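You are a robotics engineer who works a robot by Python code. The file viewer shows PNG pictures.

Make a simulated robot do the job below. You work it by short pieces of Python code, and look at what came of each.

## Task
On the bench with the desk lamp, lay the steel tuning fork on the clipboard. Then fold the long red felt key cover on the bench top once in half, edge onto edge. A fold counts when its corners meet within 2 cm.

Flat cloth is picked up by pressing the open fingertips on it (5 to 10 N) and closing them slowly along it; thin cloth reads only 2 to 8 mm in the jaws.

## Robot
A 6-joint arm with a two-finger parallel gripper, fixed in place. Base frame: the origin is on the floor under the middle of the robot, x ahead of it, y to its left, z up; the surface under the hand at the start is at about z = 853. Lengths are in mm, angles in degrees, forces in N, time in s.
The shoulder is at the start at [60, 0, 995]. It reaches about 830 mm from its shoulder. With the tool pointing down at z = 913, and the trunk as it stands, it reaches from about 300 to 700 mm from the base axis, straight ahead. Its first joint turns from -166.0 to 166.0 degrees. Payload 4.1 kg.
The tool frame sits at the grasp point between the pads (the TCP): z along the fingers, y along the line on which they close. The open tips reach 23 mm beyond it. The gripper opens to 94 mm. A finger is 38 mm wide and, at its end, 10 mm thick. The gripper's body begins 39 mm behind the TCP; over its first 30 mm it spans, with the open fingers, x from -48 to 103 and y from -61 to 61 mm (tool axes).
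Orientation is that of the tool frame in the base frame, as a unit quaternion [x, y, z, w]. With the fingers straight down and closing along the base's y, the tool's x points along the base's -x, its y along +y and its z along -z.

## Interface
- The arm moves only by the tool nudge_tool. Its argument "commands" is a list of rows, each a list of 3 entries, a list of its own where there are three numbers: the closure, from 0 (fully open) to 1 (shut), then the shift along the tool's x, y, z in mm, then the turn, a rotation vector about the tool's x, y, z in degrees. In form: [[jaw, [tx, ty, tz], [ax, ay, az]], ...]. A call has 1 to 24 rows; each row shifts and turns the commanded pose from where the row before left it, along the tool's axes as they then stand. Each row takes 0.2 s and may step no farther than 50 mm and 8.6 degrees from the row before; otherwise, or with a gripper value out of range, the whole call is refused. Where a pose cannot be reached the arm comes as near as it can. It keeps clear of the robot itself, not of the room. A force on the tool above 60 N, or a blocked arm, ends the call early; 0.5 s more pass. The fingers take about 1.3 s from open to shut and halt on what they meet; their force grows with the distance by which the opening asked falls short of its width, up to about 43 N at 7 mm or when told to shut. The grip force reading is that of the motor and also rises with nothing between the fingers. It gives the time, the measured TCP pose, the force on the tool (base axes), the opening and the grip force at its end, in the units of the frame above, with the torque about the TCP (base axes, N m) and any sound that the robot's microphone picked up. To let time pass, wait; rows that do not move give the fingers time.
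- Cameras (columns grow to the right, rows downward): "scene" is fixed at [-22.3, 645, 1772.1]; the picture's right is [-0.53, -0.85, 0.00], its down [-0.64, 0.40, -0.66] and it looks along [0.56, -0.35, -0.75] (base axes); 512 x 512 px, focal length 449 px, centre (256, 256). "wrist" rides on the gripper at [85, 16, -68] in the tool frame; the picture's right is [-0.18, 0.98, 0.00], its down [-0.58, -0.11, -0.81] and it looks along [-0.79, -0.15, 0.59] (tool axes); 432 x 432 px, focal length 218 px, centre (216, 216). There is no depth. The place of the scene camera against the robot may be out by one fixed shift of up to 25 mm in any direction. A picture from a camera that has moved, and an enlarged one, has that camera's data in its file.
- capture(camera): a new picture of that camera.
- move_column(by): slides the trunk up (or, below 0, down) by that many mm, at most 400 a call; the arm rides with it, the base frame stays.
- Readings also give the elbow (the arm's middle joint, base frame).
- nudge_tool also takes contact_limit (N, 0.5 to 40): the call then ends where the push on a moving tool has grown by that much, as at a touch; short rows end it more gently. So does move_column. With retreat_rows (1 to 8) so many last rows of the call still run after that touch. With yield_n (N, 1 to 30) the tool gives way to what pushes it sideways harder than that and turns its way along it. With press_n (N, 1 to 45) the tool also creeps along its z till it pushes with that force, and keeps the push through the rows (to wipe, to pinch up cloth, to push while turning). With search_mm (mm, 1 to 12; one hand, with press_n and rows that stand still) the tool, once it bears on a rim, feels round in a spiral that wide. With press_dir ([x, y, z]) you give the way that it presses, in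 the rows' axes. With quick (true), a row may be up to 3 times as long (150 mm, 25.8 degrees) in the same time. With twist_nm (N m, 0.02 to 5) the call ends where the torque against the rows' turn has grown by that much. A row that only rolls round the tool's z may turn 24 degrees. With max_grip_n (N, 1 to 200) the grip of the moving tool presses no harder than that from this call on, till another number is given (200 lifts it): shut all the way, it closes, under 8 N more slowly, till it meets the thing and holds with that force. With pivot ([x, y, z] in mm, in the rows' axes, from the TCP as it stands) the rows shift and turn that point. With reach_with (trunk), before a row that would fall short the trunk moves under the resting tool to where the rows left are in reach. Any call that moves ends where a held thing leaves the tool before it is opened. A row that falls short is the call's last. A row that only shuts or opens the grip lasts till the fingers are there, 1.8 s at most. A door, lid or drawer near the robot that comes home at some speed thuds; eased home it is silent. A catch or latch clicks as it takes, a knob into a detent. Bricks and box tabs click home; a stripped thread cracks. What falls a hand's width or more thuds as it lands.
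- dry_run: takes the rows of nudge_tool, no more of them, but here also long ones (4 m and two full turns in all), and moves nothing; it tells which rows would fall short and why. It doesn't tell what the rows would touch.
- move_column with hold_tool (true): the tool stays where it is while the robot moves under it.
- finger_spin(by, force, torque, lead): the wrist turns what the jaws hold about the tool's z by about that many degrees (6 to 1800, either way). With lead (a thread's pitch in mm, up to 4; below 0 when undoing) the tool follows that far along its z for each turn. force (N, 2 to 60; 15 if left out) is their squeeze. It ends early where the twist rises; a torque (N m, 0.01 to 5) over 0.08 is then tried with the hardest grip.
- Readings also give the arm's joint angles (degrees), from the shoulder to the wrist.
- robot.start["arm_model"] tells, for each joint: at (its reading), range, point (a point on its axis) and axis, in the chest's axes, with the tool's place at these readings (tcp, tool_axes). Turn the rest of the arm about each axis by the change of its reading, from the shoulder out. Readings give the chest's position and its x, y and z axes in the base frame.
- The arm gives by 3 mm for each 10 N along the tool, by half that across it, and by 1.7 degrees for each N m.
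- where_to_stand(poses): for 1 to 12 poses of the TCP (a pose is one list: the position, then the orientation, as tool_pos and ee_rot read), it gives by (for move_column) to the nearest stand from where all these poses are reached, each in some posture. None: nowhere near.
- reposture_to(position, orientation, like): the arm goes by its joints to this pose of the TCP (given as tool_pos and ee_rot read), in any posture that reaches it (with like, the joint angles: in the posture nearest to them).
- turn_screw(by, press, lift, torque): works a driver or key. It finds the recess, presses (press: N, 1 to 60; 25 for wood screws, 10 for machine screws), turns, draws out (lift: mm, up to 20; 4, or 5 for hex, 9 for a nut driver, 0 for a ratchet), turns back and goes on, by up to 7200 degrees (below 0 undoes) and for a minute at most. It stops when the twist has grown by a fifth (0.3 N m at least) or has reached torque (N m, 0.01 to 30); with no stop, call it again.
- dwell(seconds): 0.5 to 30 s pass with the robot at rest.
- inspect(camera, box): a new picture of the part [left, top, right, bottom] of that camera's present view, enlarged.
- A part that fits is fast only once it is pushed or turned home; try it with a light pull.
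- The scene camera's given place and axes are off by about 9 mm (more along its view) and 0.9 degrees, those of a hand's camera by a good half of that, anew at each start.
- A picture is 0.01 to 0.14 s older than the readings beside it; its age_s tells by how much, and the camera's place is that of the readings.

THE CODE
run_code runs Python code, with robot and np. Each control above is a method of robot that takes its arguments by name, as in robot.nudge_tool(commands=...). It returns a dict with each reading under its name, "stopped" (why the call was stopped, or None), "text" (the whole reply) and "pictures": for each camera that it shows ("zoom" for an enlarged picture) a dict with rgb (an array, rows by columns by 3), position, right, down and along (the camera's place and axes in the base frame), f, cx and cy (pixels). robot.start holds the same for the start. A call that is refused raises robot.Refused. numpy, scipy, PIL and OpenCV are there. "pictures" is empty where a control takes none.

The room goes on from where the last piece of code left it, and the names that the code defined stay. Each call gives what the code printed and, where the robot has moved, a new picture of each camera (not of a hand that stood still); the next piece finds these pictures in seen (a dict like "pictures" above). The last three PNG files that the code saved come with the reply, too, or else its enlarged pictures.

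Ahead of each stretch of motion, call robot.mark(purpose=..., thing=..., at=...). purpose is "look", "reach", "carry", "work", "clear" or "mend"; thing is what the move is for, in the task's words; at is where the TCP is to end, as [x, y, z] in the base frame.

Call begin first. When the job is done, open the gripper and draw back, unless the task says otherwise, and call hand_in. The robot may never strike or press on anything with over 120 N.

Request:
begin()

```text
The code runs in /workdir/runs/start0.
time_s: 0.0
tool_pos: [339.8, 264.3, 1098.4]
ee_rot: [0.001, 1.0, 0.0, 0.0]
wrist_force: [-0.8, -0.1, -0.4]
torque: [0.0, -0.01, 0.04]
grip_width: 94.3
gripper_force: 0.1
joint angles: [-43.4, 2.0, 0.0, 99.6, 0.0, 78.4, 43.4]
elbow: [94.5, 32.1, 1306.5]
trunk travel left (down, up): [-425.0, 165.0]
chest position: [0.7, -0.3, 997.3]
chest axes: [[1.0, 0.0002, 0.0], [-0.0002, 1.0, -0.0001], [0.0, 0.0001, 1.0]]
at 0 s; pictures: scene, wrist
```

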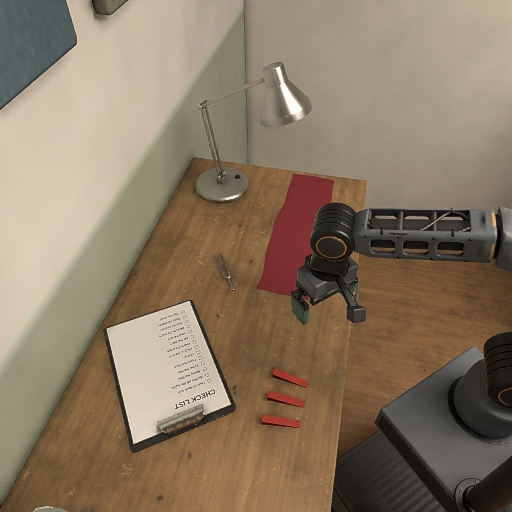

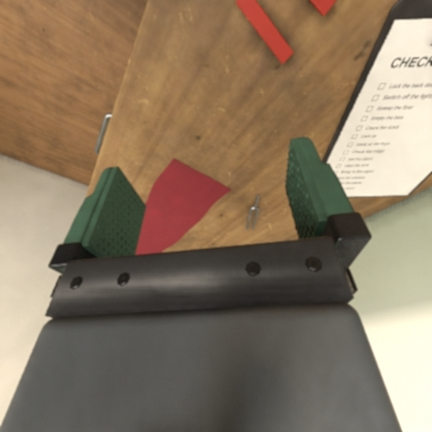

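```python
import numpy as np, json
from PIL import Image
print({k:(v if k!='pictures' else None) for k,v in robot.start.items()})
for c,p in robot.start['pictures'].items():
    print(c,{k:v for k,v in p.items() if k!='rgb'})
z1=robot.inspect(camera='scene',box=[185,235,265,315])
z2=robot.inspect(camera='scene',box=[220,150,380,310])
z3=robot.inspect(camera='scene',box=[80,280,260,460])
for z in (z1,z2,z3):
    print({k:v for k,v in z['pictures']['zoom'].items() if k!='rgb'}, z['pictures']['zoom']['rgb'].shape)
```

```text
{'stopped': None, 'text': 'time_s: 0.0\ntool_pos: [339.8, 264.3, 1098.4]\nee_rot: [0.001, 1.0, 0.0, 0.0]\nwrist_force: [-0.8, -0.1, -0.4]\ntorque: [0.0, -0.01, 0.04]\ngrip_width: 94.3\ngripper_force: 0.1\njoint angles: [-43.4, 2.0, 0.0, 99.6, 0.0, 78.4, 43.4]\nelbow: [94.5, 32.1, 1306.5]\ntrunk travel left (down, up): [-425.0, 165.0]\nchest position: [0.7, -0.3, 997.3]\nchest axes: [[1.0, 0.0002, 0.0], [-0.0002, 1.0, -0.0001], [0.0, 0.0001, 1.0]]', 'time_s': 0.0, 'tool_pos': [339.8, 264.3, 1098.4], 'ee_rot': [0.001, 1.0, 0.0, 0.0], 'wrist_force': [-0.8, -0.1, -0.4], 'torque': [0.0, -0.01, 0.04], 'grip_width': 94.3, 'gripper_force': 0.1, 'joint angles': [-43.4, 2.0, 0.0, 99.6, 0.0, 78.4, 43.4], 'elbow': [94.5, 32.1, 1306.5], 'trunk travel left (down, up)': [-425.0, 165.0], 'chest position': [0.7, -0.3, 997.3], 'chest axes': [[1.0, 0.0002, 0.0], [-0.0002, 1.0, -0.0001], [0.0, 0.0001, 1.0]], 'pictures': None, 'arm_model': {'at': [-43.39, 1.98, 0.0, 99.63, -0.01, 78.4, 43.41], 'range': [[-164.0, 164.0], [-84.0, 118.0], [0.0, 0.0], [2.0, 147.0], [-164.0, 164.0], [-115.0, 115.0], [-172.0, 172.0]], 'point': [[60.0, -0.1, -163.8], [60.0, -0.1, -2.9], [62.4, 2.1, 90.7], [94.2, 32.1, 307.8], [176.2, 109.7, 321.6], [339.2, 263.8, 275.5], [339.2, 263.8, 205.5]],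 'axis': [[0.0, 0.0001, -1.0], [-0.687, 0.7266, 0.0001], [0.0, 0.0, 0.0], [-0.687, 0.7266, 0.0001], [0.7118, 0.673, -0.2011], [-0.687, 0.7266, -0.0001], [0.0001, -0.0001, -1.0]], 'slides': [False, False, False, False, False, False, False], 'tcp': [339.2, 263.8, 98.5], 'tool_axes': [[-1.0, 0.0001, -0.0001], [0.0001, 1.0, -0.0001], [0.0001, -0.0001, -1.0]]}}
scene {'position': array([ -22.3,  645. , 1772.1]), 'right': array([-0.5306, -0.8476,  0.    ]), 'down': array([-0.6383,  0.3996, -0.6579]), 'along': array([ 0.5576, -0.3491, -0.7531]), 'f': 448.6, 'cx': 256.0, 'cy': 256.0, 'age_s': 0.066}
wrist {'position': array([ 252. ,  279.1, 1167.3]), 'right': array([ 1.837e-01,  9.830e-01, -5.000e-04]), 'down': array([ 0.5813, -0.1082,  0.8064]), 'along': array([ 0.7926, -0.1485, -0.5914]), 'f': 218.0, 'cx': 216.0, 'cy': 216.0, 'age_s': 0.037}
{'position': array([ -22.3,  645. , 1772.1]), 'right': array([-0.5306, -0.8476,  0.    ]), 'down': array([-0.6383,  0.3996, -0.6579]), 'along': array([ 0.5576, -0.3491, -0.7531]), 'f': 2871.3, 'cx': 454.4, 'cy': 134.4, 'age_s': 0.066} (512, 512, 3)
{'position': array([ -22.3,  645. , 1772.1]), 'right': array([-0.5306, -0.8476,  0.    ]), 'down': array([-0.6383,  0.3996, -0.6579]), 'along': array([ 0.5576, -0.3491, -0.7531]), 'f': 1435.7, 'cx': 115.2, 'cy': 339.2, 'age_s': 0.066} (512, 512, 3)
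{'position': array([ -22.3,  645. , 1772.1]), 'right': array([-0.5306, -0.8476,  0.    ]), 'down': array([-0.6383,  0.3996, -0.6579]), 'along': array([ 0.5576, -0.3491, -0.7531]), 'f': 1276.1, 'cx': 500.6, 'cy': -68.3, 'age_s': 0.066} (512, 512, 3)
at 0 s; pictures: 002_zoom.png, 003_zoom.png, 004_zoom.png
```

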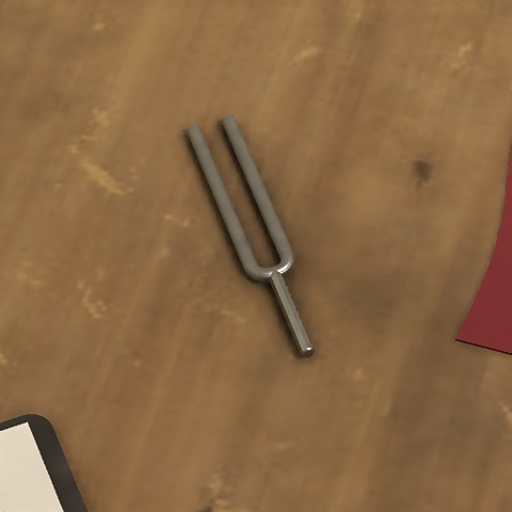

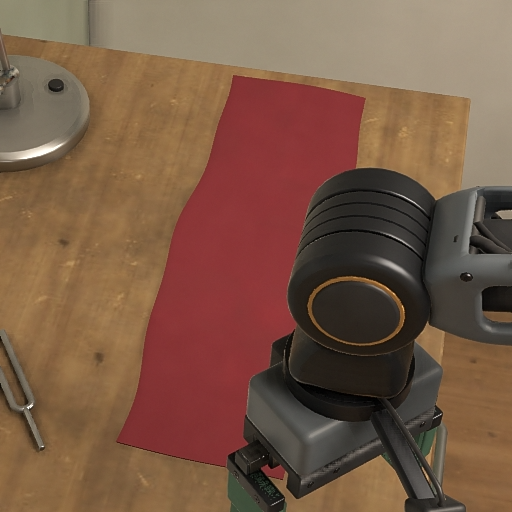

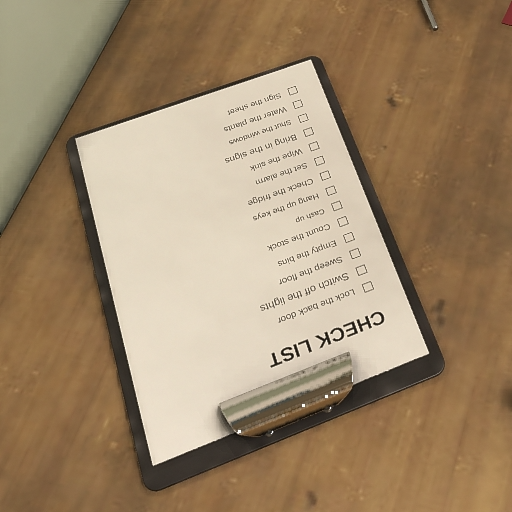

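```python
from scipy.spatial.transform import Rotation as Rot
def ray(p,u,v):
    d=p['along']+p['right']*(u-p['cx'])/p['f']+p['down']*(v-p['cy'])/p['f']
    return np.array(p['position'],float),d/np.linalg.norm(d)
def onz(p,u,v,z=853):
    o,d=ray(p,u,v); return o+d*(z-o[2])/d[2]
def proj(p,X):
    r=np.array(X,float)-p['position']; a=r@p['along']
    return np.array([p['cx']+p['f']*(r@p['right'])/a,p['cy']+p['f']*(r@p['down'])/a])
np.set_printoptions(precision=1,suppress=True)
Z1,Z2,Z3=[z['pictures']['zoom'] for z in (z1,z2,z3)]
for n,(u,v) in dict(t1=(192,129),t2=(228,120),yoke=(273,272),end=(307,352)).items(): print(n,onz(Z1,u,v,856))
for n,(u,v) in dict(a=(118,441),b=(284,478),c=(233,75),d=(365,98),bench=(469,98),bench2=(441,425),lamp=(20,110)).items(): print(n,onz(Z2,u,v,854))
for n,(u,v) in dict(a=(66,141),b=(318,55),c=(447,370),d=(148,493),clip=(290,395)).items(): print(n,onz(Z3,u,v,857))
S0=robot.start['pictures']['scene'];W0=robot.start['pictures']['wrist']
print('wrist')
for n,(u,v) in dict(a=(231,189),b=(174,158),fork_end=(260,194),fork_t=(250,227)).items(): print(n,onz(W0,u,v,854))
w=robot.inspect(camera='wrist',box=[130,130,290,290])
w2=robot.inspect(camera='scene',box=[170,40,370,240])
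```

```text
t1 [717.6 313.1 856. ]
t2 [714.  297.7 856. ]
yoke [632.2 322.3 856. ]
end [589.8 330.9 856. ]
a [564.7 274.9 854. ]
b [465. 184. 854.]
c [895.1 -70.  854. ]
d [ 795.7 -160.4  854. ]
bench [ 740.8 -248.1  854. ]
bench2 [440.   45.3 854. ]
lamp [961.8 139.7 854. ]
a [651.1 650.4 857. ]
b [618.5 433.  857. ]
c [314.8 480.3 857. ]
d [349.4 698.4 857. ]
clip [359.1 585.8 857. ]
wrist
a [584.3 248.5 854. ]
b [486.3 158.9 854. ]
fork_end [611.  307.4 854. ]
fork_t [735.8 278.7 854. ]
at 0 s; pictures: 005_zoom.png, 006_zoom.png
```

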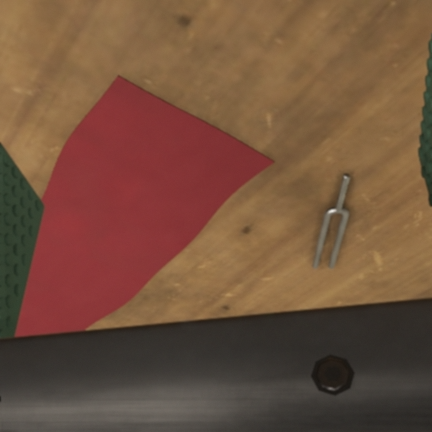

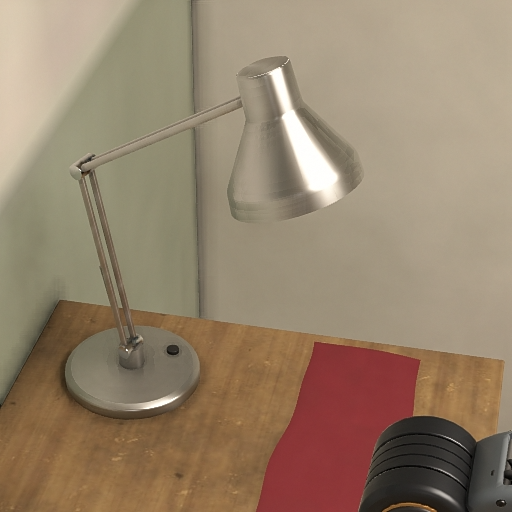

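```python
g=robot.inspect(camera='scene',box=[280,250,370,340]); G=g['pictures']['zoom']
tcp=np.array(robot.start['tool_pos'])
for dy in (47,57,-47,-57):
    for dx in (-19,0,19):
        print(dx,dy,proj(G,tcp+[dx,dy,-23]))
print('cam',proj(G,W0['position']))
w3=robot.inspect(camera='wrist',box=[216,100,400,284])
w4=robot.inspect(camera='scene',box=[240,350,330,440])
```

```text
-19 47 [172.5 359.1]
0 47 [138.1 318.3]
19 47 [104.6 278.5]
-19 57 [147.7 372.8]
0 57 [113.5 331.6]
19 57 [ 80.1 291.5]
-19 -47 [395.8 236. ]
0 -47 [360.  198.2]
19 -47 [325.  161.3]
-19 -57 [418.6 223.4]
0 -57 [382.6 186. ]
19 -57 [347.5 149.4]
cam [434.2 299.7]
at 0 s; pictures: 007_zoom.png, 008_zoom.png, 009_zoom.png
```

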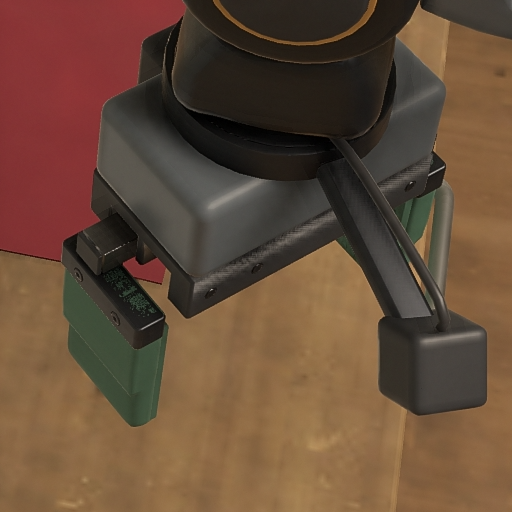

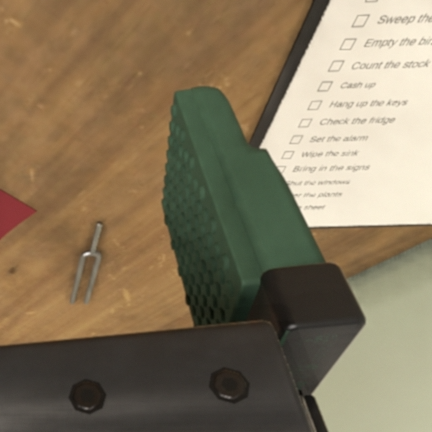

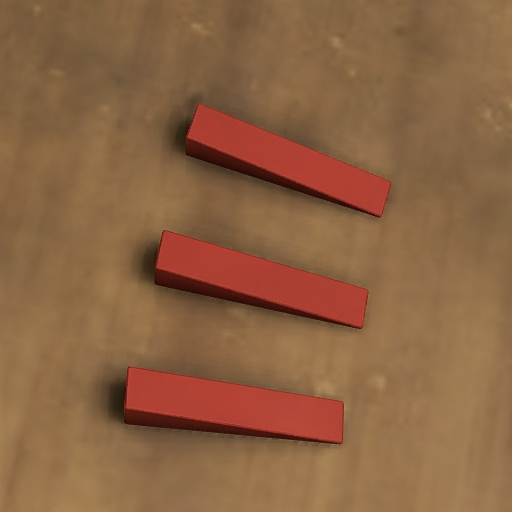

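```python
R0=np.diag([-1.,1,-1])
def ori(yaw,tilt=0,roll=0):
    return (Rot.from_euler('z',yaw,degrees=True)*Rot.from_euler('y',-tilt,degrees=True)*Rot.from_euler('x',roll,degrees=True)*Rot.from_matrix(R0))
class St: pass
st=St(); st.p=np.array(robot.start['tool_pos']); st.R=Rot.from_quat(robot.start['ee_rot']); st.j=0.0; st.last=robot.start
def jaw(w): return float(np.clip(1-w/94.3,0,1))
def rows_from(poses,p=None,R=None):
    p=st.p if p is None else p; R=st.R if R is None else R
    rows=[]
    for (q,Q,j) in poses:
        q=np.array(q,float)
        rows.append([float(j),[float(x) for x in R.inv().apply(q-p)],[float(x) for x in (R.inv()*Q).as_rotvec(degrees=True)]])
        p,R=q,Q
    return rows
def dry(poses):
    r=robot.dry_run(commands=rows_from(poses)); return r['text']
def show(r):
    print({k:r.get(k) for k in ('time_s','stopped','tool_pos','ee_rot','wrist_force','torque','grip_width','gripper_force','joint angles','elbow','chest position')})
def run(poses,**kw):
    r=robot.nudge_tool(commands=rows_from(poses),**kw); st.last=r
    st.p=np.array(poses[-1][0],float); st.R=poses[-1][1]; st.j=poses[-1][2]
    show(r); return r
def sync(r=None):
    r=r or st.last; st.p=np.array(r['tool_pos'],float); st.R=Rot.from_quat(r['ee_rot'])
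from scipy.interpolate import PchipInterpolator, CubicSpline
def path(wps,vmax=40,wmax=7,nmin=3,n=None):
    """smooth path through waypoints (p,R,jaw), eased at both ends"""
    W=[(st.p,st.R,st.j)]+[(np.array(a,float),b,c) for a,b,c in wps]
    d=[0]
    for a,b in zip(W[:-1],W[1:]):
        d.append(d[-1]+max(np.linalg.norm(b[0]-a[0])/vmax,(a[1].inv()*b[1]).magnitude()*57.3/wmax,1e-3))
    d=np.array(d)
    P=PchipInterpolator(d,np.array([w[0] for w in W]))
    RV=PchipInterpolator(d,np.array([(W[0][1].inv()*w[1]).as_rotvec() for w in W]))
    J=PchipInterpolator(d,np.array([w[2] for w in W]))
    N=n or max(nmin,int(np.ceil(d[-1]))+2)
    while True:
        v=np.ones(N)
        if N>=5: v[0]=v[-1]=0.35; v[1]=v[-2]=0.75
        elif N>=3: v[0]=v[-1]=0.6
        t=np.cumsum(v)/v.sum()*d[-1]
        out=[(P(x),W[0][1]*Rot.from_rotvec(RV(x)),float(np.clip(J(x),0,1))) for x in t]
        rs=rows_from(out)
        if max(np.linalg.norm(r[1]) for r in rs)<49 and max(np.linalg.norm(r[2]) for r in rs)<8.5: return out
        N+=1
for nm,pp in dict(pre=([600,303,945],ori(-13,2)),g=([628,303,876],ori(-13,2)),g0=([628,303,876],ori(-13,0)),g2=([638,303,876],ori(-13,2)),pl=([470,490,880],ori(25,2)),up=([600,330,940],ori(-5,2))).items():
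    print(nm,dry([(pp[0],pp[1],0)]))
```

```text
pre every row is in reach
g every row is in reach
g0 every row is in reach
g2 every row is in reach
pl every row is in reach
up every row is in reach
at 0 s; pictures: scene, wrist
```

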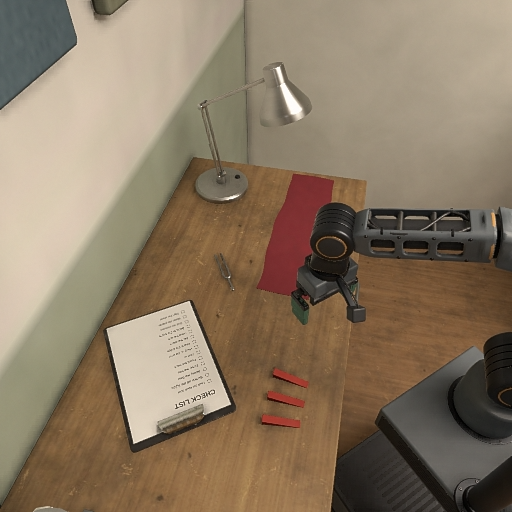

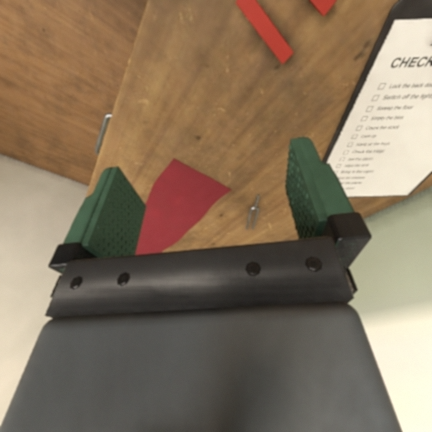

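```python
L=w2['pictures']['zoom']
base=onz(L,132,366,875); print('base',base,'switch',onz(L,173,349,882))
for az in range(170,290,10):
    a=np.radians(az); n=np.array([-np.sin(a),np.cos(a),0])
    def hit(u,v):
        o,d=ray(L,u,v); return o+d*((base-o)@n)/(d@n)
    p0=hit(131,343);p1=hit(82,166);p2=hit(243,102);sb=hit(296,193);top=hit(264,67)
    dep=(sb-L['position'])@L['along']
    print(az,p0,p1,p2,'L1 %.0f L2 %.0f'%(np.linalg.norm(p1-p0),np.linalg.norm(p2-p1)),'shade',sb,'dia %.0f'%(138*dep/L['f']),'top',top)
q=robot.inspect(camera='scene',box=[180,80,270,210])
```

```text
base [953.  160.2 875. ] switch [946.9 106.  882. ]
170 [950.1 160.7 912.1] [1094.7  135.2 1062.5] [ 630.6  217.1 1367.2] L1 210 L2 561 shade [ 538.8  233.3 1347.5] dia 93 top [ 596.5  223.1 1408.3]
180 [951.1 160.2 911.2] [1040.   160.2 1097.3] [ 717.3  160.2 1313.4] L1 206 L2 388 shade [ 638.3  160.2 1272.2] dia 110 top [ 688.7  160.2 1354.1]
190 [951.6 160.  910.8] [1015.7  171.3 1112.7] [ 767.3  127.5 1282.4] L1 212 L2 304 shade [ 699.3  115.5 1226. ] dia 120 top [ 743.   123.2 1322.2]
200 [951.9 159.8 910.5] [1001.4  177.8 1121.8] [ 801.5  105.1 1261.2] L1 218 L2 254 shade [ 742.6   83.7 1193.2] dia 127 top [ 780.7   97.5 1300. ]
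210 [952.1 159.7 910.3] [ 991.4  182.4 1128.2] [ 827.7   87.9 1244.9] L1 222 L2 222 shade [ 776.9   58.6 1167.3] dia 133 top [ 809.9   77.6 1282.9]
220 [952.3 159.6 910.2] [ 983.6  185.9 1133.1] [ 849.6   73.5 1231.3] L1 227 L2 201 shade [ 806.2   37.  1145.1] dia 138 top [ 834.5   60.8 1268.4]
230 [952.4 159.6 910. ] [ 977.1  188.9 1137.2] [ 869.4   60.6 1219.1] L1 230 L2 186 shade [ 833.1   17.3 1124.8] dia 142 top [ 856.8   45.6 1255.3]
240 [952.6 159.5 909.9] [ 971.1  191.6 1141. ] [ 888.3   48.2 1207.3] L1 234 L2 178 shade [ 859.3   -2.  1104.9] dia 147 top [ 878.3   31.  1242.6]
250 [952.7 159.4 909.8] [ 965.4  194.3 1144.7] [ 907.6   35.5 1195.4] L1 238 L2 176 shade [ 886.7  -22.  1084.2] dia 151 top [ 900.4   15.9 1229.6]
260 [952.8 159.4 909.7] [ 959.5  197.  1148.4] [ 928.6   21.8 1182.4] L1 242 L2 181 shade [ 916.9  -44.2 1061.3] dia 156 top [ 924.6   -0.6 1215.4]
270 [953.  159.3 909.6] [ 953.   199.9 1152.5] [ 953.     5.8 1167.2] L1 246 L2 195 shade [ 953.   -70.7 1034. ] dia 162 top [ 953.   -19.9 1198.7]
280 [953.2 159.2 909.4] [ 945.4  203.4 1157.4] [ 983.8  -14.4 1148.1] L1 252 L2 221 shade [ 999.7 -105.   998.7] dia 170 top [ 989.1  -44.6 1177.5]
at 0 s; pictures: 017_zoom.png
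```

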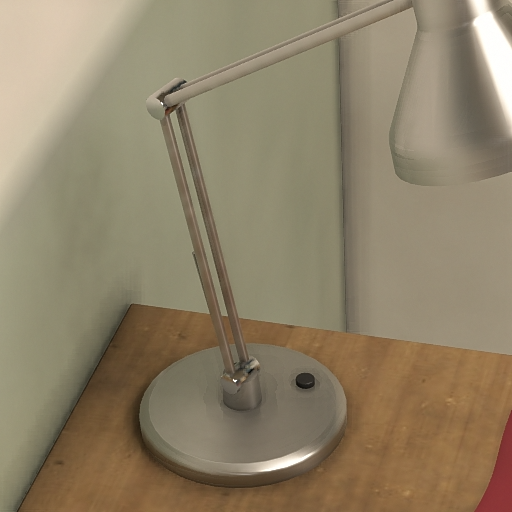

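```python
robot.mark(purpose='reach',thing='steel tuning fork',at=[628,303,877])
P=path([([560,300,985],ori(-11,2),jaw(50)),([618,305,925],ori(-13,2),jaw(42))])
print(len(P),dry(P))
r=run(P)
```

```text
11 every row is in reach
{'time_s': 3.3, 'stopped': None, 'tool_pos': [616.7, 306.1, 924.9], 'ee_rot': [0.114, 0.993, -0.005, 0.018], 'wrist_force': [0.0, -0.4, -0.5], 'torque': [-0.03, 0.0, 0.01], 'grip_width': 42.4, 'gripper_force': 0.0, 'joint angles': [-29.1, 61.4, 0.0, 37.2, -1.6, 80.0, 42.4], 'elbow': [313.7, 144.4, 1112.7], 'chest position': [0.8, -0.2, 997.3]}
at 3 s; pictures: scene, wrist
```

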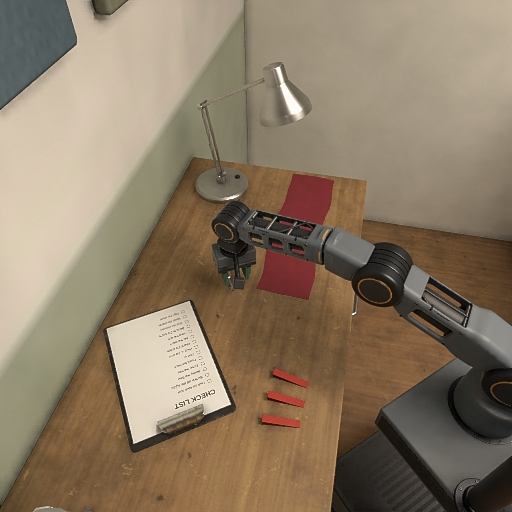

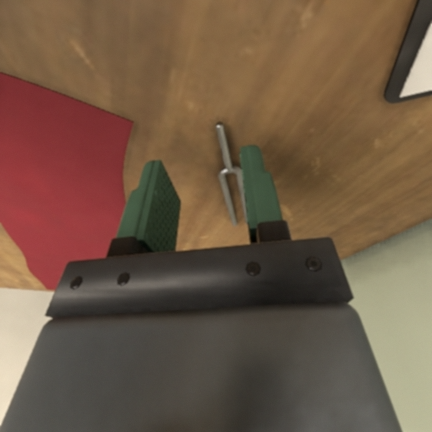

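```python
W1=seen['wrist'];S1=seen['scene']
print({k:v for k,v in W1.items() if k!='rgb'})
a=robot.inspect(camera='wrist',box=[120,100,280,260]);A=a['pictures']['zoom']
b=robot.inspect(camera='scene',box=[200,220,280,300]);B=b['pictures']['zoom']
c=robot.inspect(camera='scene',box=[235,165,375,305]);C=c['pictures']['zoom']
```

```text
{'position': array([534.8, 339.8, 989.9]), 'right': array([0.4, 0.9, 0. ]), 'down': array([ 0.5, -0.2,  0.8]), 'along': array([ 0.8, -0.3, -0.6]), 'f': 218.0, 'cx': 216.0, 'cy': 216.0, 'age_s': 0.034}
at 3 s; pictures: 021_zoom.png, 022_zoom.png, 023_zoom.png
```

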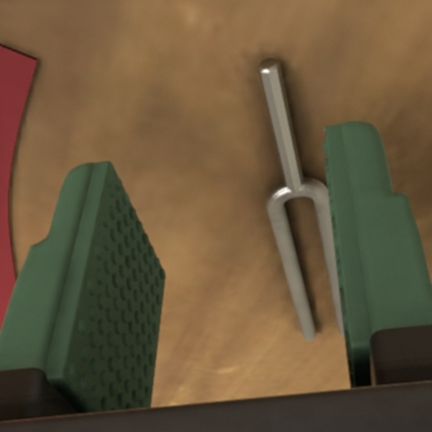

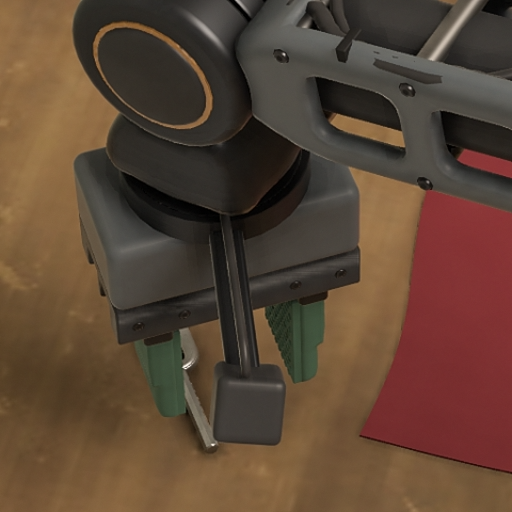

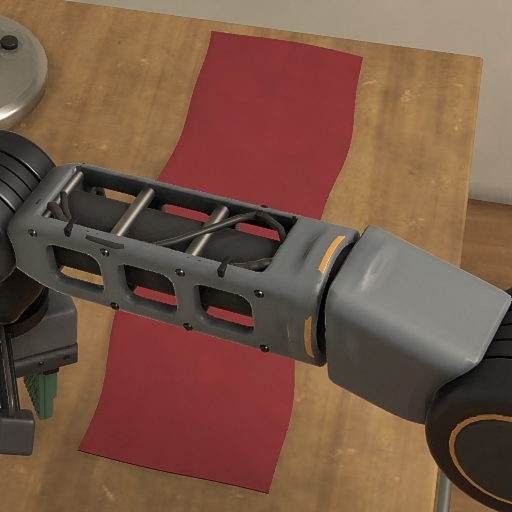

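```python
from scipy.optimize import least_squares
WZ0=w['pictures']['zoom']; WZ3=w3['pictures']['zoom']
T0=(np.array(robot.start['tool_pos']),Rot.from_quat(robot.start['ee_rot']))
T1=(np.array(r['tool_pos']),Rot.from_quat(r['ee_rot']))
def corr(p,x,T=None):
    q=dict(p)
    if T is None:
        dR=Rot.from_rotvec(x[3:6],degrees=True); dp=x[0:3]
    else:
        dR=Rot.from_rotvec(T[1].apply(x[9:12]),degrees=True); dp=T[1].apply(x[6:9])
    q['position']=np.array(p['position'])+dp
    for k in ('right','down','along'): q[k]=dR.apply(p[k])
    return q
def tp(T,v): return T[0]+T[1].apply(v)
# shared points: name -> height over table, observations (pic,T,u,v,sigma)
pts={
 'end':(3.3,[(Z1,None,307,352,3),(WZ0,T0,346.5,175,1.5),(A,T1,269,66,3)]),
 'yoke':(3.3,[(Z1,None,273,272,3),(WZ0,T0,337,211,1.5),(A,T1,295,191,3)]),
 'tine':(3.3,[(Z1,None,228,121,3),(WZ0,T0,316,266,1.5),(A,T1,310,337,3)]),
 'fa':(1.5,[(Z1,None,456,340,2),(WZ0,T0,274,161,1.5),(A,T1,38,59,2)]),
 'fb':(1.5,[(C,None,269,492,2),(WZ0,T0,118,75,1.5)]),
 'paper':(4,[(Z3,None,310,60,1.5),(W1,T1,400,97,1.5)]),
 'w1':(0.5,[(w4['pictures']['zoom'],None,391,183,30)]),
}
pts.pop('w1')
known=[(A,T1,tp(T1,[19,-21.2,23]),108,160,4),(A,T1,tp(T1,[19,21.2,23]),326,125,4),(A,T1,tp(T1,[-19,-21.2,23]),165,275,4),
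 (WZ3,T0,tp(T0,[19,47.1,23]),175,90,4),
 (G,None,tp(T0,[19,57,23]),133,429,4),(G,None,tp(T0,[-19,57,23]),68,352,4),
 (B,None,tp(T1,[19,26.2,23]),174,416,4),(B,None,tp(T1,[19,-26.2,23]),304,381,4)]
names=list(pts)
def res(x):
    e=list(x[0:3]/16)+list(x[3:6]/0.6)+list(x[6:9]/3)+list(x[9:12]/0.35)+[(x[12]-853)/2]
    for i,nm in enumerate(names):
        h,obs=pts[nm]; X=np.array([x[13+2*i],x[14+2*i],x[12]+h])
        for p,T,u,v,s in obs: e+=list((proj(corr(p,x,T),X)-[u,v])/s)
    for p,T,X,u,v,s in known: e+=list((proj(corr(p,x,T),X)-[u,v])/s)
    return np.array(e)
x0=np.r_[np.zeros(12),853,np.tile([600,300],len(names))].astype(float)
sol=least_squares(res,x0); cal=sol.x
print(np.round(cal[:13],2).tolist()); print(dict(zip(names,cal[13:].reshape(-1,2)))); print(sol.fun)
print('raw',onz(A,269,66,856.3),onz(A,295,191,856.3))
```

```text
[-5.66, -11.76, 10.09, 0.07, -1.04, 0.22, 3.22, 6.81, -2.46, -0.34, -0.26, -0.17, 849.38]
{'end': array([618.6, 314.3]), 'yoke': array([663.4, 304.8]), 'tine': array([748.9, 280. ]), 'fa': array([593.3, 259.2]), 'fb': array([489.1, 165.5]), 'paper': array([647.3, 427. ])}
[-0.4 -0.7  0.6  0.1 -1.7  0.4  1.1  2.3 -0.8 -1.  -0.7 -0.5 -1.8  0.1
  0.1  0.1  0.5 -0.1 -0.1  0.2 -0.4  0.1 -0.2  0.1 -0.1 -0.3 -0.5 -0.5
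 -0.2  0.2 -0.9 -0.6 -0.4  0.8  0.6 -0.7 -0.1 -0.   0.4 -0.1  0.3  0.5
 -0.2  0.3  0.2  0.4 -1.  -0.4 -0.8  0.8  0.4  0.2  1.7  0.5  0.5  0.1
 -0.6  0.3  0.7 -0.2  0.8]
raw [615.7 307.5 856.3] [658.2 298.2 856.3]
at 3 s; pictures: none, as the robot has not moved
```

```python
Rg=ori(-12.5,3)
P=path([([634,308,895],Rg,jaw(38)),([636,307.7,885],Rg,jaw(38))],vmax=18)
print(dry(P+[([636,307.7,872],Rg,jaw(38))]))
r=run(P)
r=run([([636,307.7,z],Rg,jaw(38)) for z in (882,879.5,877.5,876,874.5,873,871.5,870)],contact_limit=3)
```

```text
every row is in reach
{'time_s': 4.7, 'stopped': None, 'tool_pos': [635.6, 308.0, 883.7], 'ee_rot': [0.11, 0.994, 0.0, 0.025], 'wrist_force': [0.6, -0.8, -0.2], 'torque': [0.01, 0.04, -0.01], 'grip_width': 37.6, 'gripper_force': 0.0, 'joint angles': [-28.6, 70.5, 0.0, 26.7, -1.8, 80.6, 41.4], 'elbow': [329.4, 145.5, 1063.1], 'chest position': [0.7, -0.3, 997.3]}
{'time_s': 6.4, 'stopped': "stopped in row 6: the force on the tool changed by as much as was asked; the commanded pose now lies on the row's line, as far along as the tool got", 'tool_pos': [637.0, 307.9, 878.4], 'ee_rot': [0.11, 0.994, -0.001, 0.025], 'wrist_force': [0.2, 0.4, -0.3], 'torque': [-0.02, -0.01, -0.01], 'grip_width': 37.6, 'gripper_force': 0.0, 'joint angles': [-28.6, 71.6, 0.0, 25.6, -1.8, 80.6, 41.4], 'elbow': [329.9, 148.3, 1061.9], 'chest position': [0.8, -0.2, 997.3]}
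at 6 s; pictures: scene, wrist
```

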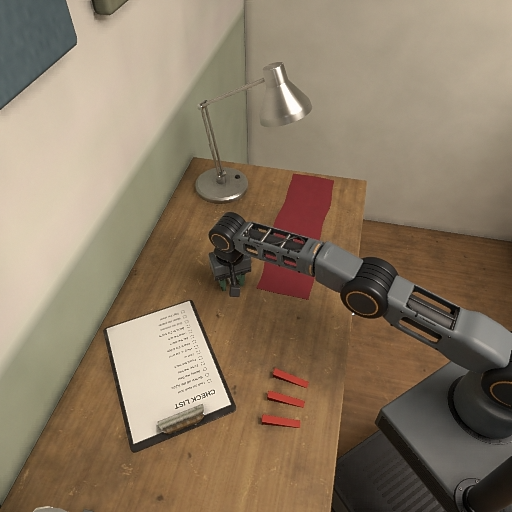

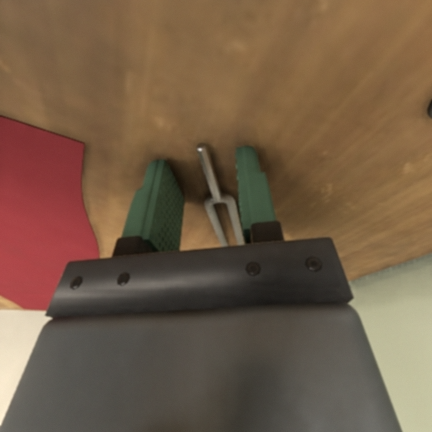

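```python
T2=(np.array(r['tool_pos']),Rot.from_quat(r['ee_rot']))
W2=seen['wrist']
a2=robot.inspect(camera='wrist',box=[140,125,280,265]);A2=a2['pictures']['zoom']
A2c=corr(A2,cal,T2)
for v in ([19,18.8,23],[19,-18.8,23],[-19,-18.8,23],[19,0,21],[-19,0,21]): print(v,proj(A2c,tp(T2,v)))
for nm in ('end','yoke'): 
    i=names.index(nm); print(nm,proj(A2c,[cal[13+2*i],cal[14+2*i],cal[12]+3.3]))
```

```text
[19, 18.8, 23] [293.1  69.2]
[19, -18.8, 23] [ 78.4 102.8]
[-19, -18.8, 23] [141.8 239.4]
[19, 0, 21] [182.8  94. ]
[-19, 0, 21] [225.9 236.1]
end [193.4  70.3]
yoke [242.8 231.1]
at 6 s; pictures: 028_zoom.png
```

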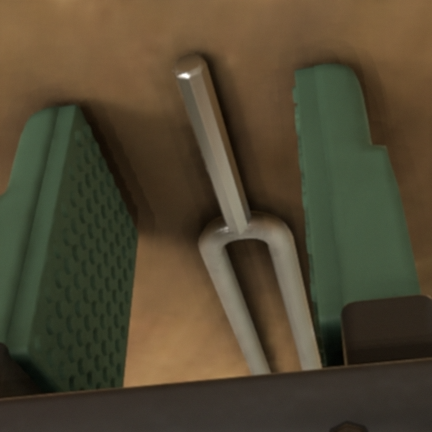

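```python
for (u,v) in ((191,70),(243,229),(243,213)):
    X=onz(A2c,u,v,856.3); print(X,T2[1].inv().apply(X-T2[0]))
sync(r); st.j=jaw(38)
robot.mark(purpose='reach',thing='steel tuning fork',at=[629,310,877.5])
p1=st.p+np.array([-7.6,2.6,-0.7])
r=run([(st.p+(p1-st.p)*0.6,st.R,jaw(32)),(p1,st.R,jaw(24)),(p1,st.R,1.0)],max_grip_n=30)
```

```text
[615.7 315.3 856.3] [23.4  2.5 21. ]
[658.3 306.9 856.3] [-19.9   3.6  23.1]
[653.2 309.  856.3] [-14.5   4.5  22.9]
{'time_s': 8.6, 'stopped': None, 'tool_pos': [629.2, 310.9, 876.8], 'ee_rot': [0.11, 0.994, -0.003, 0.027], 'wrist_force': [0.4, -0.3, 1.0], 'torque': [0.0, -0.01, -0.07], 'grip_width': 5.3, 'gripper_force': 26.2, 'joint angles': [-29.3, 67.8, 0.0, 33.1, -2.1, 76.9, 42.3], 'elbow': [321.4, 146.8, 1079.3], 'chest position': [0.7, -0.3, 997.3]}
at 9 s; pictures: scene, wrist
```

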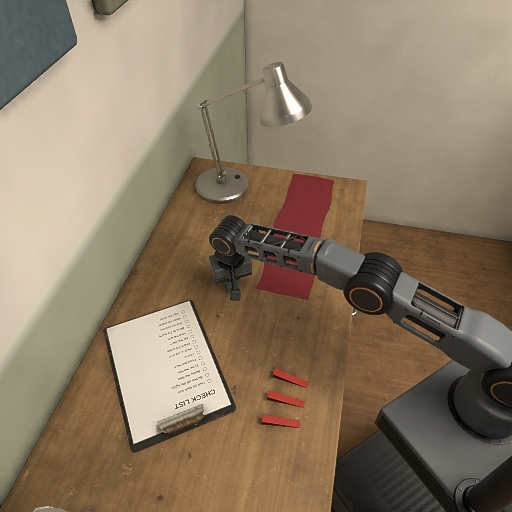

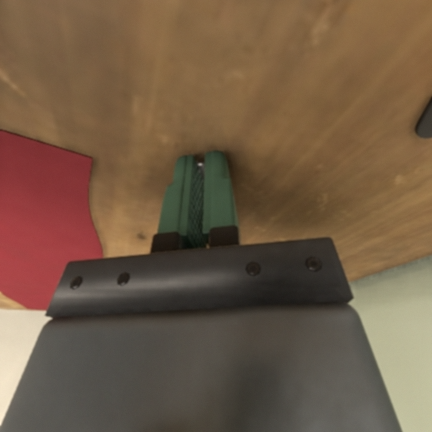

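```python
Z3c=corr(Z3,cal)
for n_,(u,v) in dict(a=(66,141),b=(318,55),c=(447,370),d=(148,493),clip=(290,375)).items(): print(n_,onz(Z3c,u,v,855))
Rp=ori(22,3)
robot.mark(purpose='carry',thing='steel tuning fork',at=[480,510,881])
P=path([([624,312,905],ori(-12,3),1.0),([560,400,925],ori(3,3),1.0),([486,503,912],ori(21,3),1.0),([480,510,893],Rp,1.0)],vmax=32)
print(len(P),dry(P+[([480,510,878],Rp,1.0)]))
```

```text
a [680.6 642.7 855. ]
b [647.3 419.4 855. ]
c [333.3 467.7 855. ]
d [368.2 690.4 855. ]
clip [392.3 568.9 855. ]
11 every row is in reach
at 9 s; pictures: scene, wrist
```

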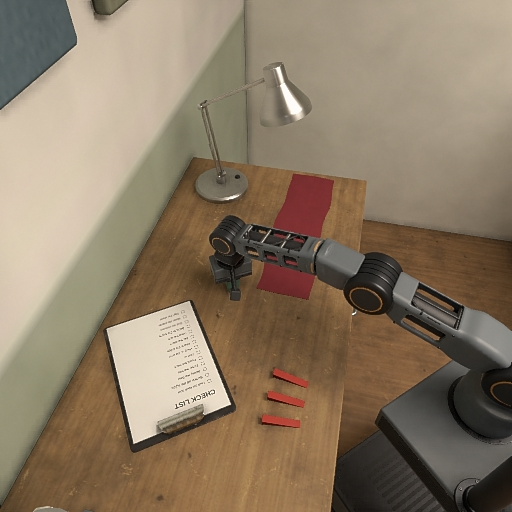

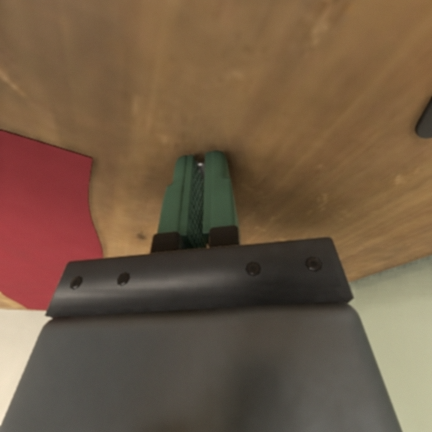

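```python
robot.mark(purpose='carry',thing='steel tuning fork',at=[472,502,881])
P=path([([624,312,905],ori(-12,3),1.0),([555,400,925],ori(3,3),1.0),([477,495,912],ori(21,3),1.0),([472,502,893],Rp,1.0)],vmax=32)
r=run(P)
b2=robot.inspect(camera='scene',box=[110,280,230,400])
```

```text
{'time_s': 10.6, 'stopped': 'stopped in row 8: the held thing left the tool; the commanded pose is now the measured one', 'tool_pos': [539.9, 415.7, 928.3], 'ee_rot': [-0.049, 0.998, -0.001, 0.029], 'wrist_force': [-0.4, 1.2, -0.8], 'torque': [-0.05, -0.09, 0.04], 'grip_width': 0.0, 'gripper_force': 33.5, 'joint angles': [-41.5, 59.9, 0.0, 39.5, -2.2, 78.1, 36.2], 'elbow': [274.4, 189.0, 1117.7], 'chest position': [-1.4, 1.7, 996.9]}
at 11 s; pictures: scene, wrist, 034_zoom.png
```

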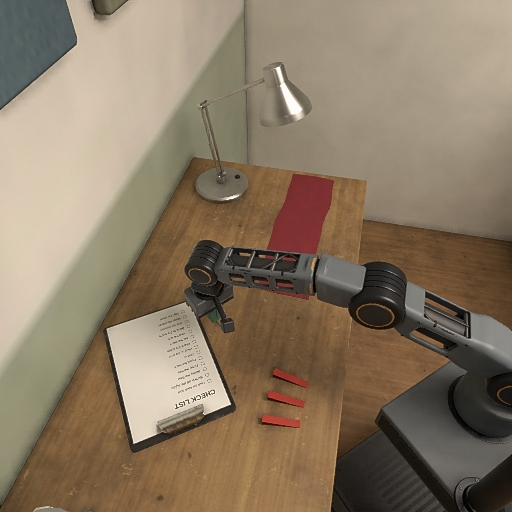

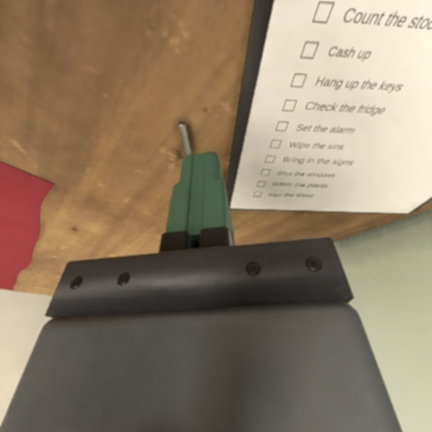

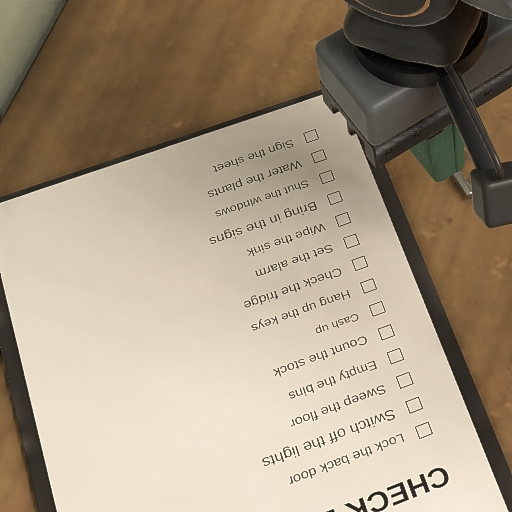

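```python
print(r['text'])
sync(r); st.j=1.0
T3=(st.p.copy(),st.R)
a3=robot.inspect(camera='wrist',box=[130,105,270,245]);A3=a3['pictures']['zoom']
b3=robot.inspect(camera='scene',box=[175,270,255,350]);B3=b3['pictures']['zoom']
```

```text
time_s: 10.6
tool_pos: [539.9, 415.7, 928.3]
ee_rot: [-0.049, 0.998, -0.001, 0.029]
wrist_force: [-0.4, 1.2, -0.8]
torque: [-0.05, -0.09, 0.04]
grip_width: 0.0
gripper_force: 33.5
joint angles: [-41.5, 59.9, 0.0, 39.5, -2.2, 78.1, 36.2]
elbow: [274.4, 189.0, 1117.7]
joints allow a turn about the tool's z of: [130.0, -200.0]
trunk travel left (down, up): [-425.0, 165.0]
chest position: [-1.4, 1.7, 996.9]
chest axes: [[1.0, -0.0006, 0.0004], [0.0006, 1.0, -0.0008], [-0.0004, 0.0008, 1.0]]
stopped in row 8: the held thing left the tool; the commanded pose is now the measured one
at 11 s; pictures: 036_zoom.png, 037_zoom.png
```

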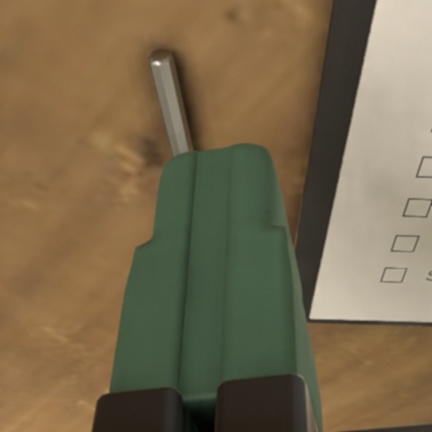

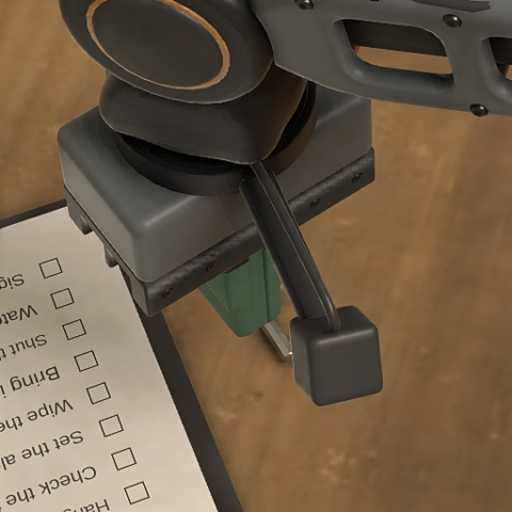

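```python
A3c=corr(A3,cal,T3)
for zz in (852.7,856.3):
    e=onz(A3c,162,60,zz); m=onz(A3c,181.5,152,zz); d=(m-e)/np.linalg.norm(m-e)
    print(e,m,np.degrees(np.arctan2(d[1],d[0])),'tips',e+d*132)
    print('board edge',onz(A3c,333,0,zz),onz(A3c,295,255,zz))
print(onz(corr(B3,cal),289,356,856.3))
```

```text
[539.3 398.4 852.7] [566.9 397.8 852.7] -1.2991908971069137 tips [671.3 395.4 852.7]
board edge [528.4 438.2 852.7] [612.3 426.2 852.7]
[536.9 399.2 856.3] [563.8 398.6 856.3] -1.299190897106957 tips [668.9 396.2 856.3]
board edge [526.2 438.  856.3] [608.  426.2 856.3]
[537.9 396.5 856.3]
at 11 s; pictures: none, as the robot has not moved
```

```python
import os
print(sorted(os.listdir('.')))
```

```text
['.link', '.mark', '.new', '.shown', 'now.json', 'pics', 'printed.txt']
at 11 s; pictures: none, as the robot has not moved
```

```python
print(sorted(os.listdir('pics')))
```

```text
['000_scene.json', '000_scene.png', '000_wrist.json', '000_wrist.png', '001_scene.json', '001_scene.png', '001_wrist.json', '001_wrist.png', '002_zoom.json', '002_zoom.png', '003_zoom.json', '003_zoom.png', '004_zoom.json', '004_zoom.png', '005_zoom.json', '005_zoom.png', '006_zoom.json', '006_zoom.png', '007_zoom.json', '007_zoom.png', '008_zoom.json', '008_zoom.png', '009_zoom.json', '009_zoom.png', '016_scene.json', '016_scene.png', '016_wrist.json', '016_wrist.png', '017_zoom.json', '017_zoom.png', '020_scene.json', '020_scene.png', '020_wrist.json', '020_wrist.png', '021_zoom.json', '021_zoom.png', '022_zoom.json', '022_zoom.png', '023_zoom.json', '023_zoom.png', '027_scene.json', '027_scene.png', '027_wrist.json', '027_wrist.png', '028_zoom.json', '028_zoom.png', '030_scene.json', '030_scene.png', '030_wrist.json', '030_wrist.png', '032_scene.json', '032_scene.png', '032_wrist.json',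 '032_wrist.png', '034_zoom.json', '034_zoom.png', '035_scene.json', '035_scene.png', '035_wrist.json', '035_wrist.png', '036_zoom.json', '036_zoom.png', '037_zoom.json', '037_zoom.png']
at 11 s; pictures: none, as the robot has not moved
```

```python
im=Image.open('pics/030_wrist.png').crop((165,135,245,215)).resize((800,800),Image.BICUBIC); im.save('g1.png')
```

```text
at 11 s; pictures: g1.png
```

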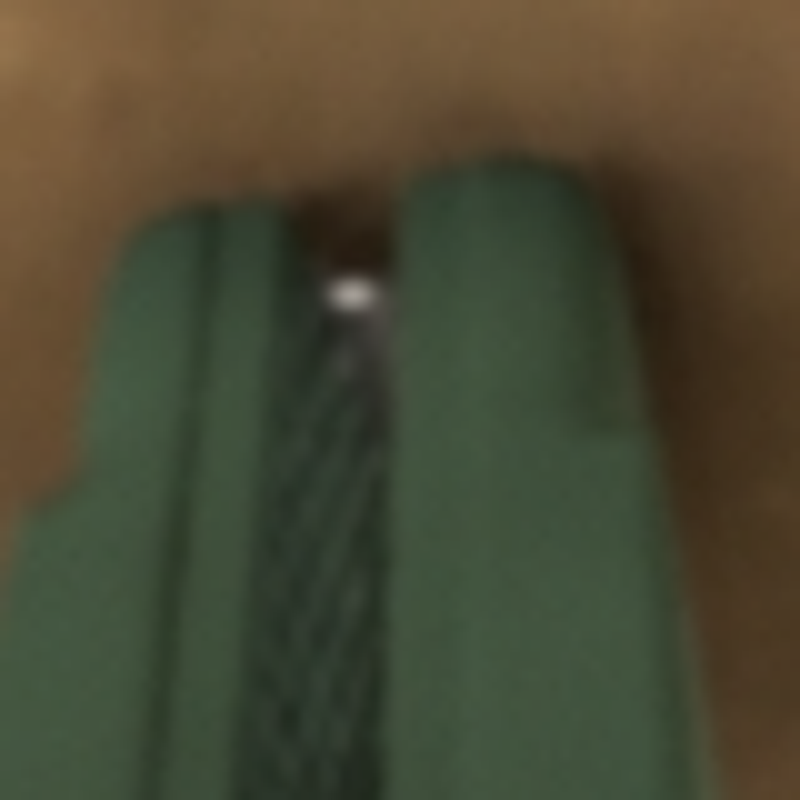

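```python
robot.mark(purpose='mend',thing='steel tuning fork',at=[553,398,876])
Rg=ori(-1.3,-0.7)
P=path([([550,400,905],ori(0,0),jaw(28)),([553,398,886],Rg,jaw(30))],vmax=14)
print(len(P),dry(P+[([553,398,874],Rg,jaw(30))]))
r=run(P,max_grip_n=200)
T4=(np.array(r['tool_pos']),Rot.from_quat(r['ee_rot']))
a4=robot.inspect(camera='wrist',box=[140,120,280,260]);A4=a4['pictures']['zoom']
```

```text
6 every row is in reach
{'time_s': 12.5, 'stopped': None, 'tool_pos': [551.9, 397.7, 885.6], 'ee_rot': [0.007, 1.0, -0.002, -0.006], 'wrist_force': [-0.5, 0.2, -0.3], 'torque': [0.0, 0.0, 0.01], 'grip_width': 32.8, 'gripper_force': 0.1, 'joint angles': [-38.8, 65.0, 0.0, 37.0, 0.4, 78.7, 39.6], 'elbow': [294.6, 187.0, 1093.1], 'chest position': [0.1, -0.2, 997.7]}
at 12 s; pictures: scene, wrist, 040_zoom.png
```

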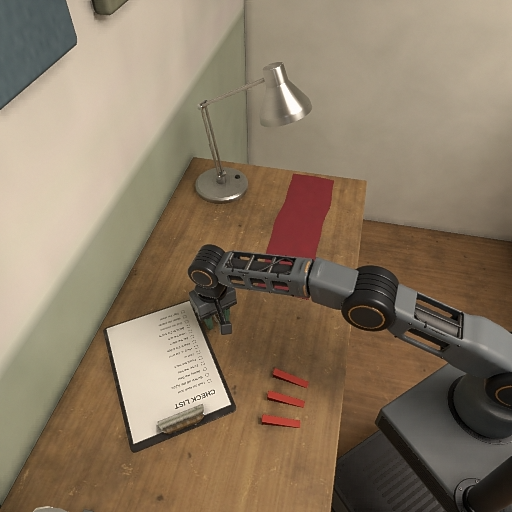

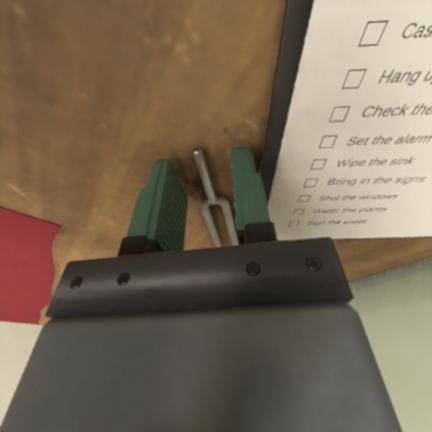

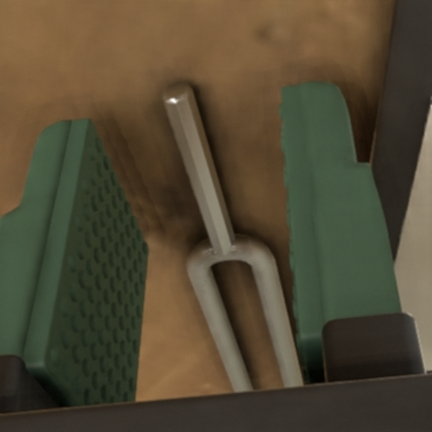

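```python
A4c=corr(A4,cal,T4)
for nm,(u,v) in dict(end=(178,95),yoke=(228,252),yoke_out=(224,238),tl=(242,389),tr=(293,385),sh_l=(205,245),sh_r=(250,236)).items():
    X=onz(A4c,u,v,855.7); print(nm,X,T4[1].inv().apply(X-T4[0]))
print(st.p)
```

```text
end [537.7 397.1 855.7] [13.9 -0.6 30.1]
yoke [582.1 397.1 855.7] [-30.6  -0.   29.5]
yoke_out [577.2 397.2 855.7] [-25.6   0.   29.6]
tl [647.  388.1 855.7] [-95.6  -8.1  28.8]
tr [647.7 404.  855.7] [-96.    7.7  28.7]
sh_l [578.7 392.5 855.7] [-27.2  -4.7  29.6]
sh_r [577.7 403.1 855.7] [-26.1   5.9  29.6]
[553. 398. 886.]
at 12 s; pictures: none, as the robot has not moved
```

```python
robot.mark(purpose='mend',thing='steel tuning fork',at=[556,397,876])
pg=np.array([556,397.4,875.2])
r=run([([555,397.6,881],Rg,jaw(28)),([556,397.4,877.5],Rg,jaw(24)),(pg,Rg,jaw(20)),(pg,Rg,jaw(20)),(pg,Rg,1.0),(pg,Rg,1.0)])
a5=robot.inspect(camera='wrist',box=[160,130,250,220])
```

```text
{'time_s': 14.0, 'stopped': None, 'tool_pos': [556.5, 396.4, 876.3], 'ee_rot': [0.01, 1.0, -0.001, -0.005], 'wrist_force': [-1.3, 1.4, 4.0], 'torque': [0.05, -0.06, -0.02], 'grip_width': 5.0, 'gripper_force': 42.8, 'joint angles': [-38.5, 66.2, 0.0, 36.3, 0.4, 77.9, 39.7], 'elbow': [294.7, 185.7, 1090.4], 'chest position': [-0.2, -0.2, 997.7]}
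at 14 s; pictures: scene, wrist, 043_zoom.png
```

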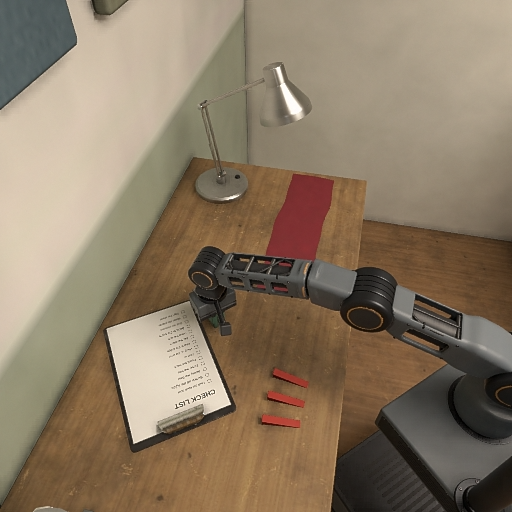

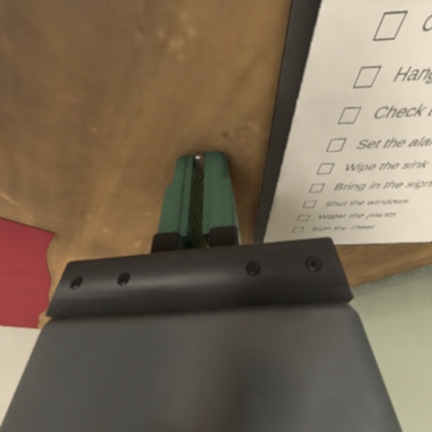

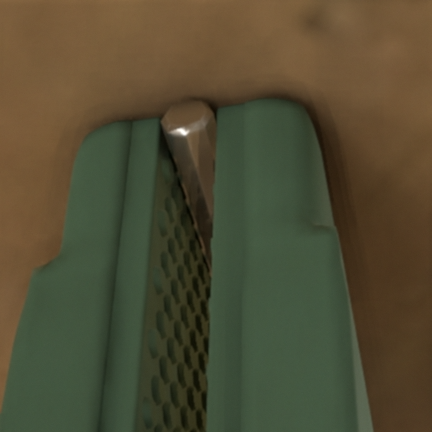

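```python
robot.mark(purpose='carry',thing='steel tuning fork',at=[476,490,880])
Rp=ori(13,0)
P=path([([555,398,891],ori(-1,0.5),1.0),([520,443,895],ori(6,0.8),1.0),([479,487,890],ori(12.5,0.3),1.0),([476,490,883.5],Rp,1.0)],n=8)
for p_,R_,j_ in P: print(p_)
print(dry(P))
r=run(P)
if not r['stopped']:
    r=run([([476,490,z],Rp,1.0) for z in (881.5,880,878.5,877)],contact_limit=2.5)
a6=robot.inspect(camera='wrist',box=[160,130,250,220])
```

```text
[555.7 397.6 885.2]
[552.7 400.6 892.3]
[538.9 418.9 894.3]
[521.6 441.1 895. ]
[505.5 459.3 894.5]
[488.9 476.8 892.7]
[479.1 486.9 890. ]
[476.  490.  883.5]
every row is in reach
{'time_s': 16.0, 'stopped': None, 'tool_pos': [475.4, 488.7, 882.2], 'ee_rot': [-0.115, 0.993, -0.001, 0.001], 'wrist_force': [-0.5, 0.8, -0.9], 'torque': [0.01, 0.0, -0.01], 'grip_width': 5.0, 'gripper_force': 42.7, 'joint angles': [-49.6, 67.6, 0.0, 32.5, -0.1, 79.9, 36.3], 'elbow': [255.3, 230.2, 1079.9], 'chest position': [0.2, -0.0, 997.7]}
{'time_s': 17.3, 'stopped': "stopped in row 4: the force on the tool changed by as much as was asked; the commanded pose now lies on the row's line, as far along as the tool got", 'tool_pos': [476.5, 488.8, 882.2], 'ee_rot': [-0.115, 0.993, -0.001, 0.001], 'wrist_force': [0.9, -0.3, -0.9], 'torque': [-0.01, 0.01, -0.02], 'grip_width': 5.0, 'gripper_force': 43.4, 'joint angles': [-49.6, 67.9, 0.0, 32.1, -0.1, 80.0, 36.4], 'elbow': [256.7, 230.5, 1079.4], 'chest position': [0.2, -0.0, 997.7]}
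at 17 s; pictures: scene, wrist, 048_zoom.png
```

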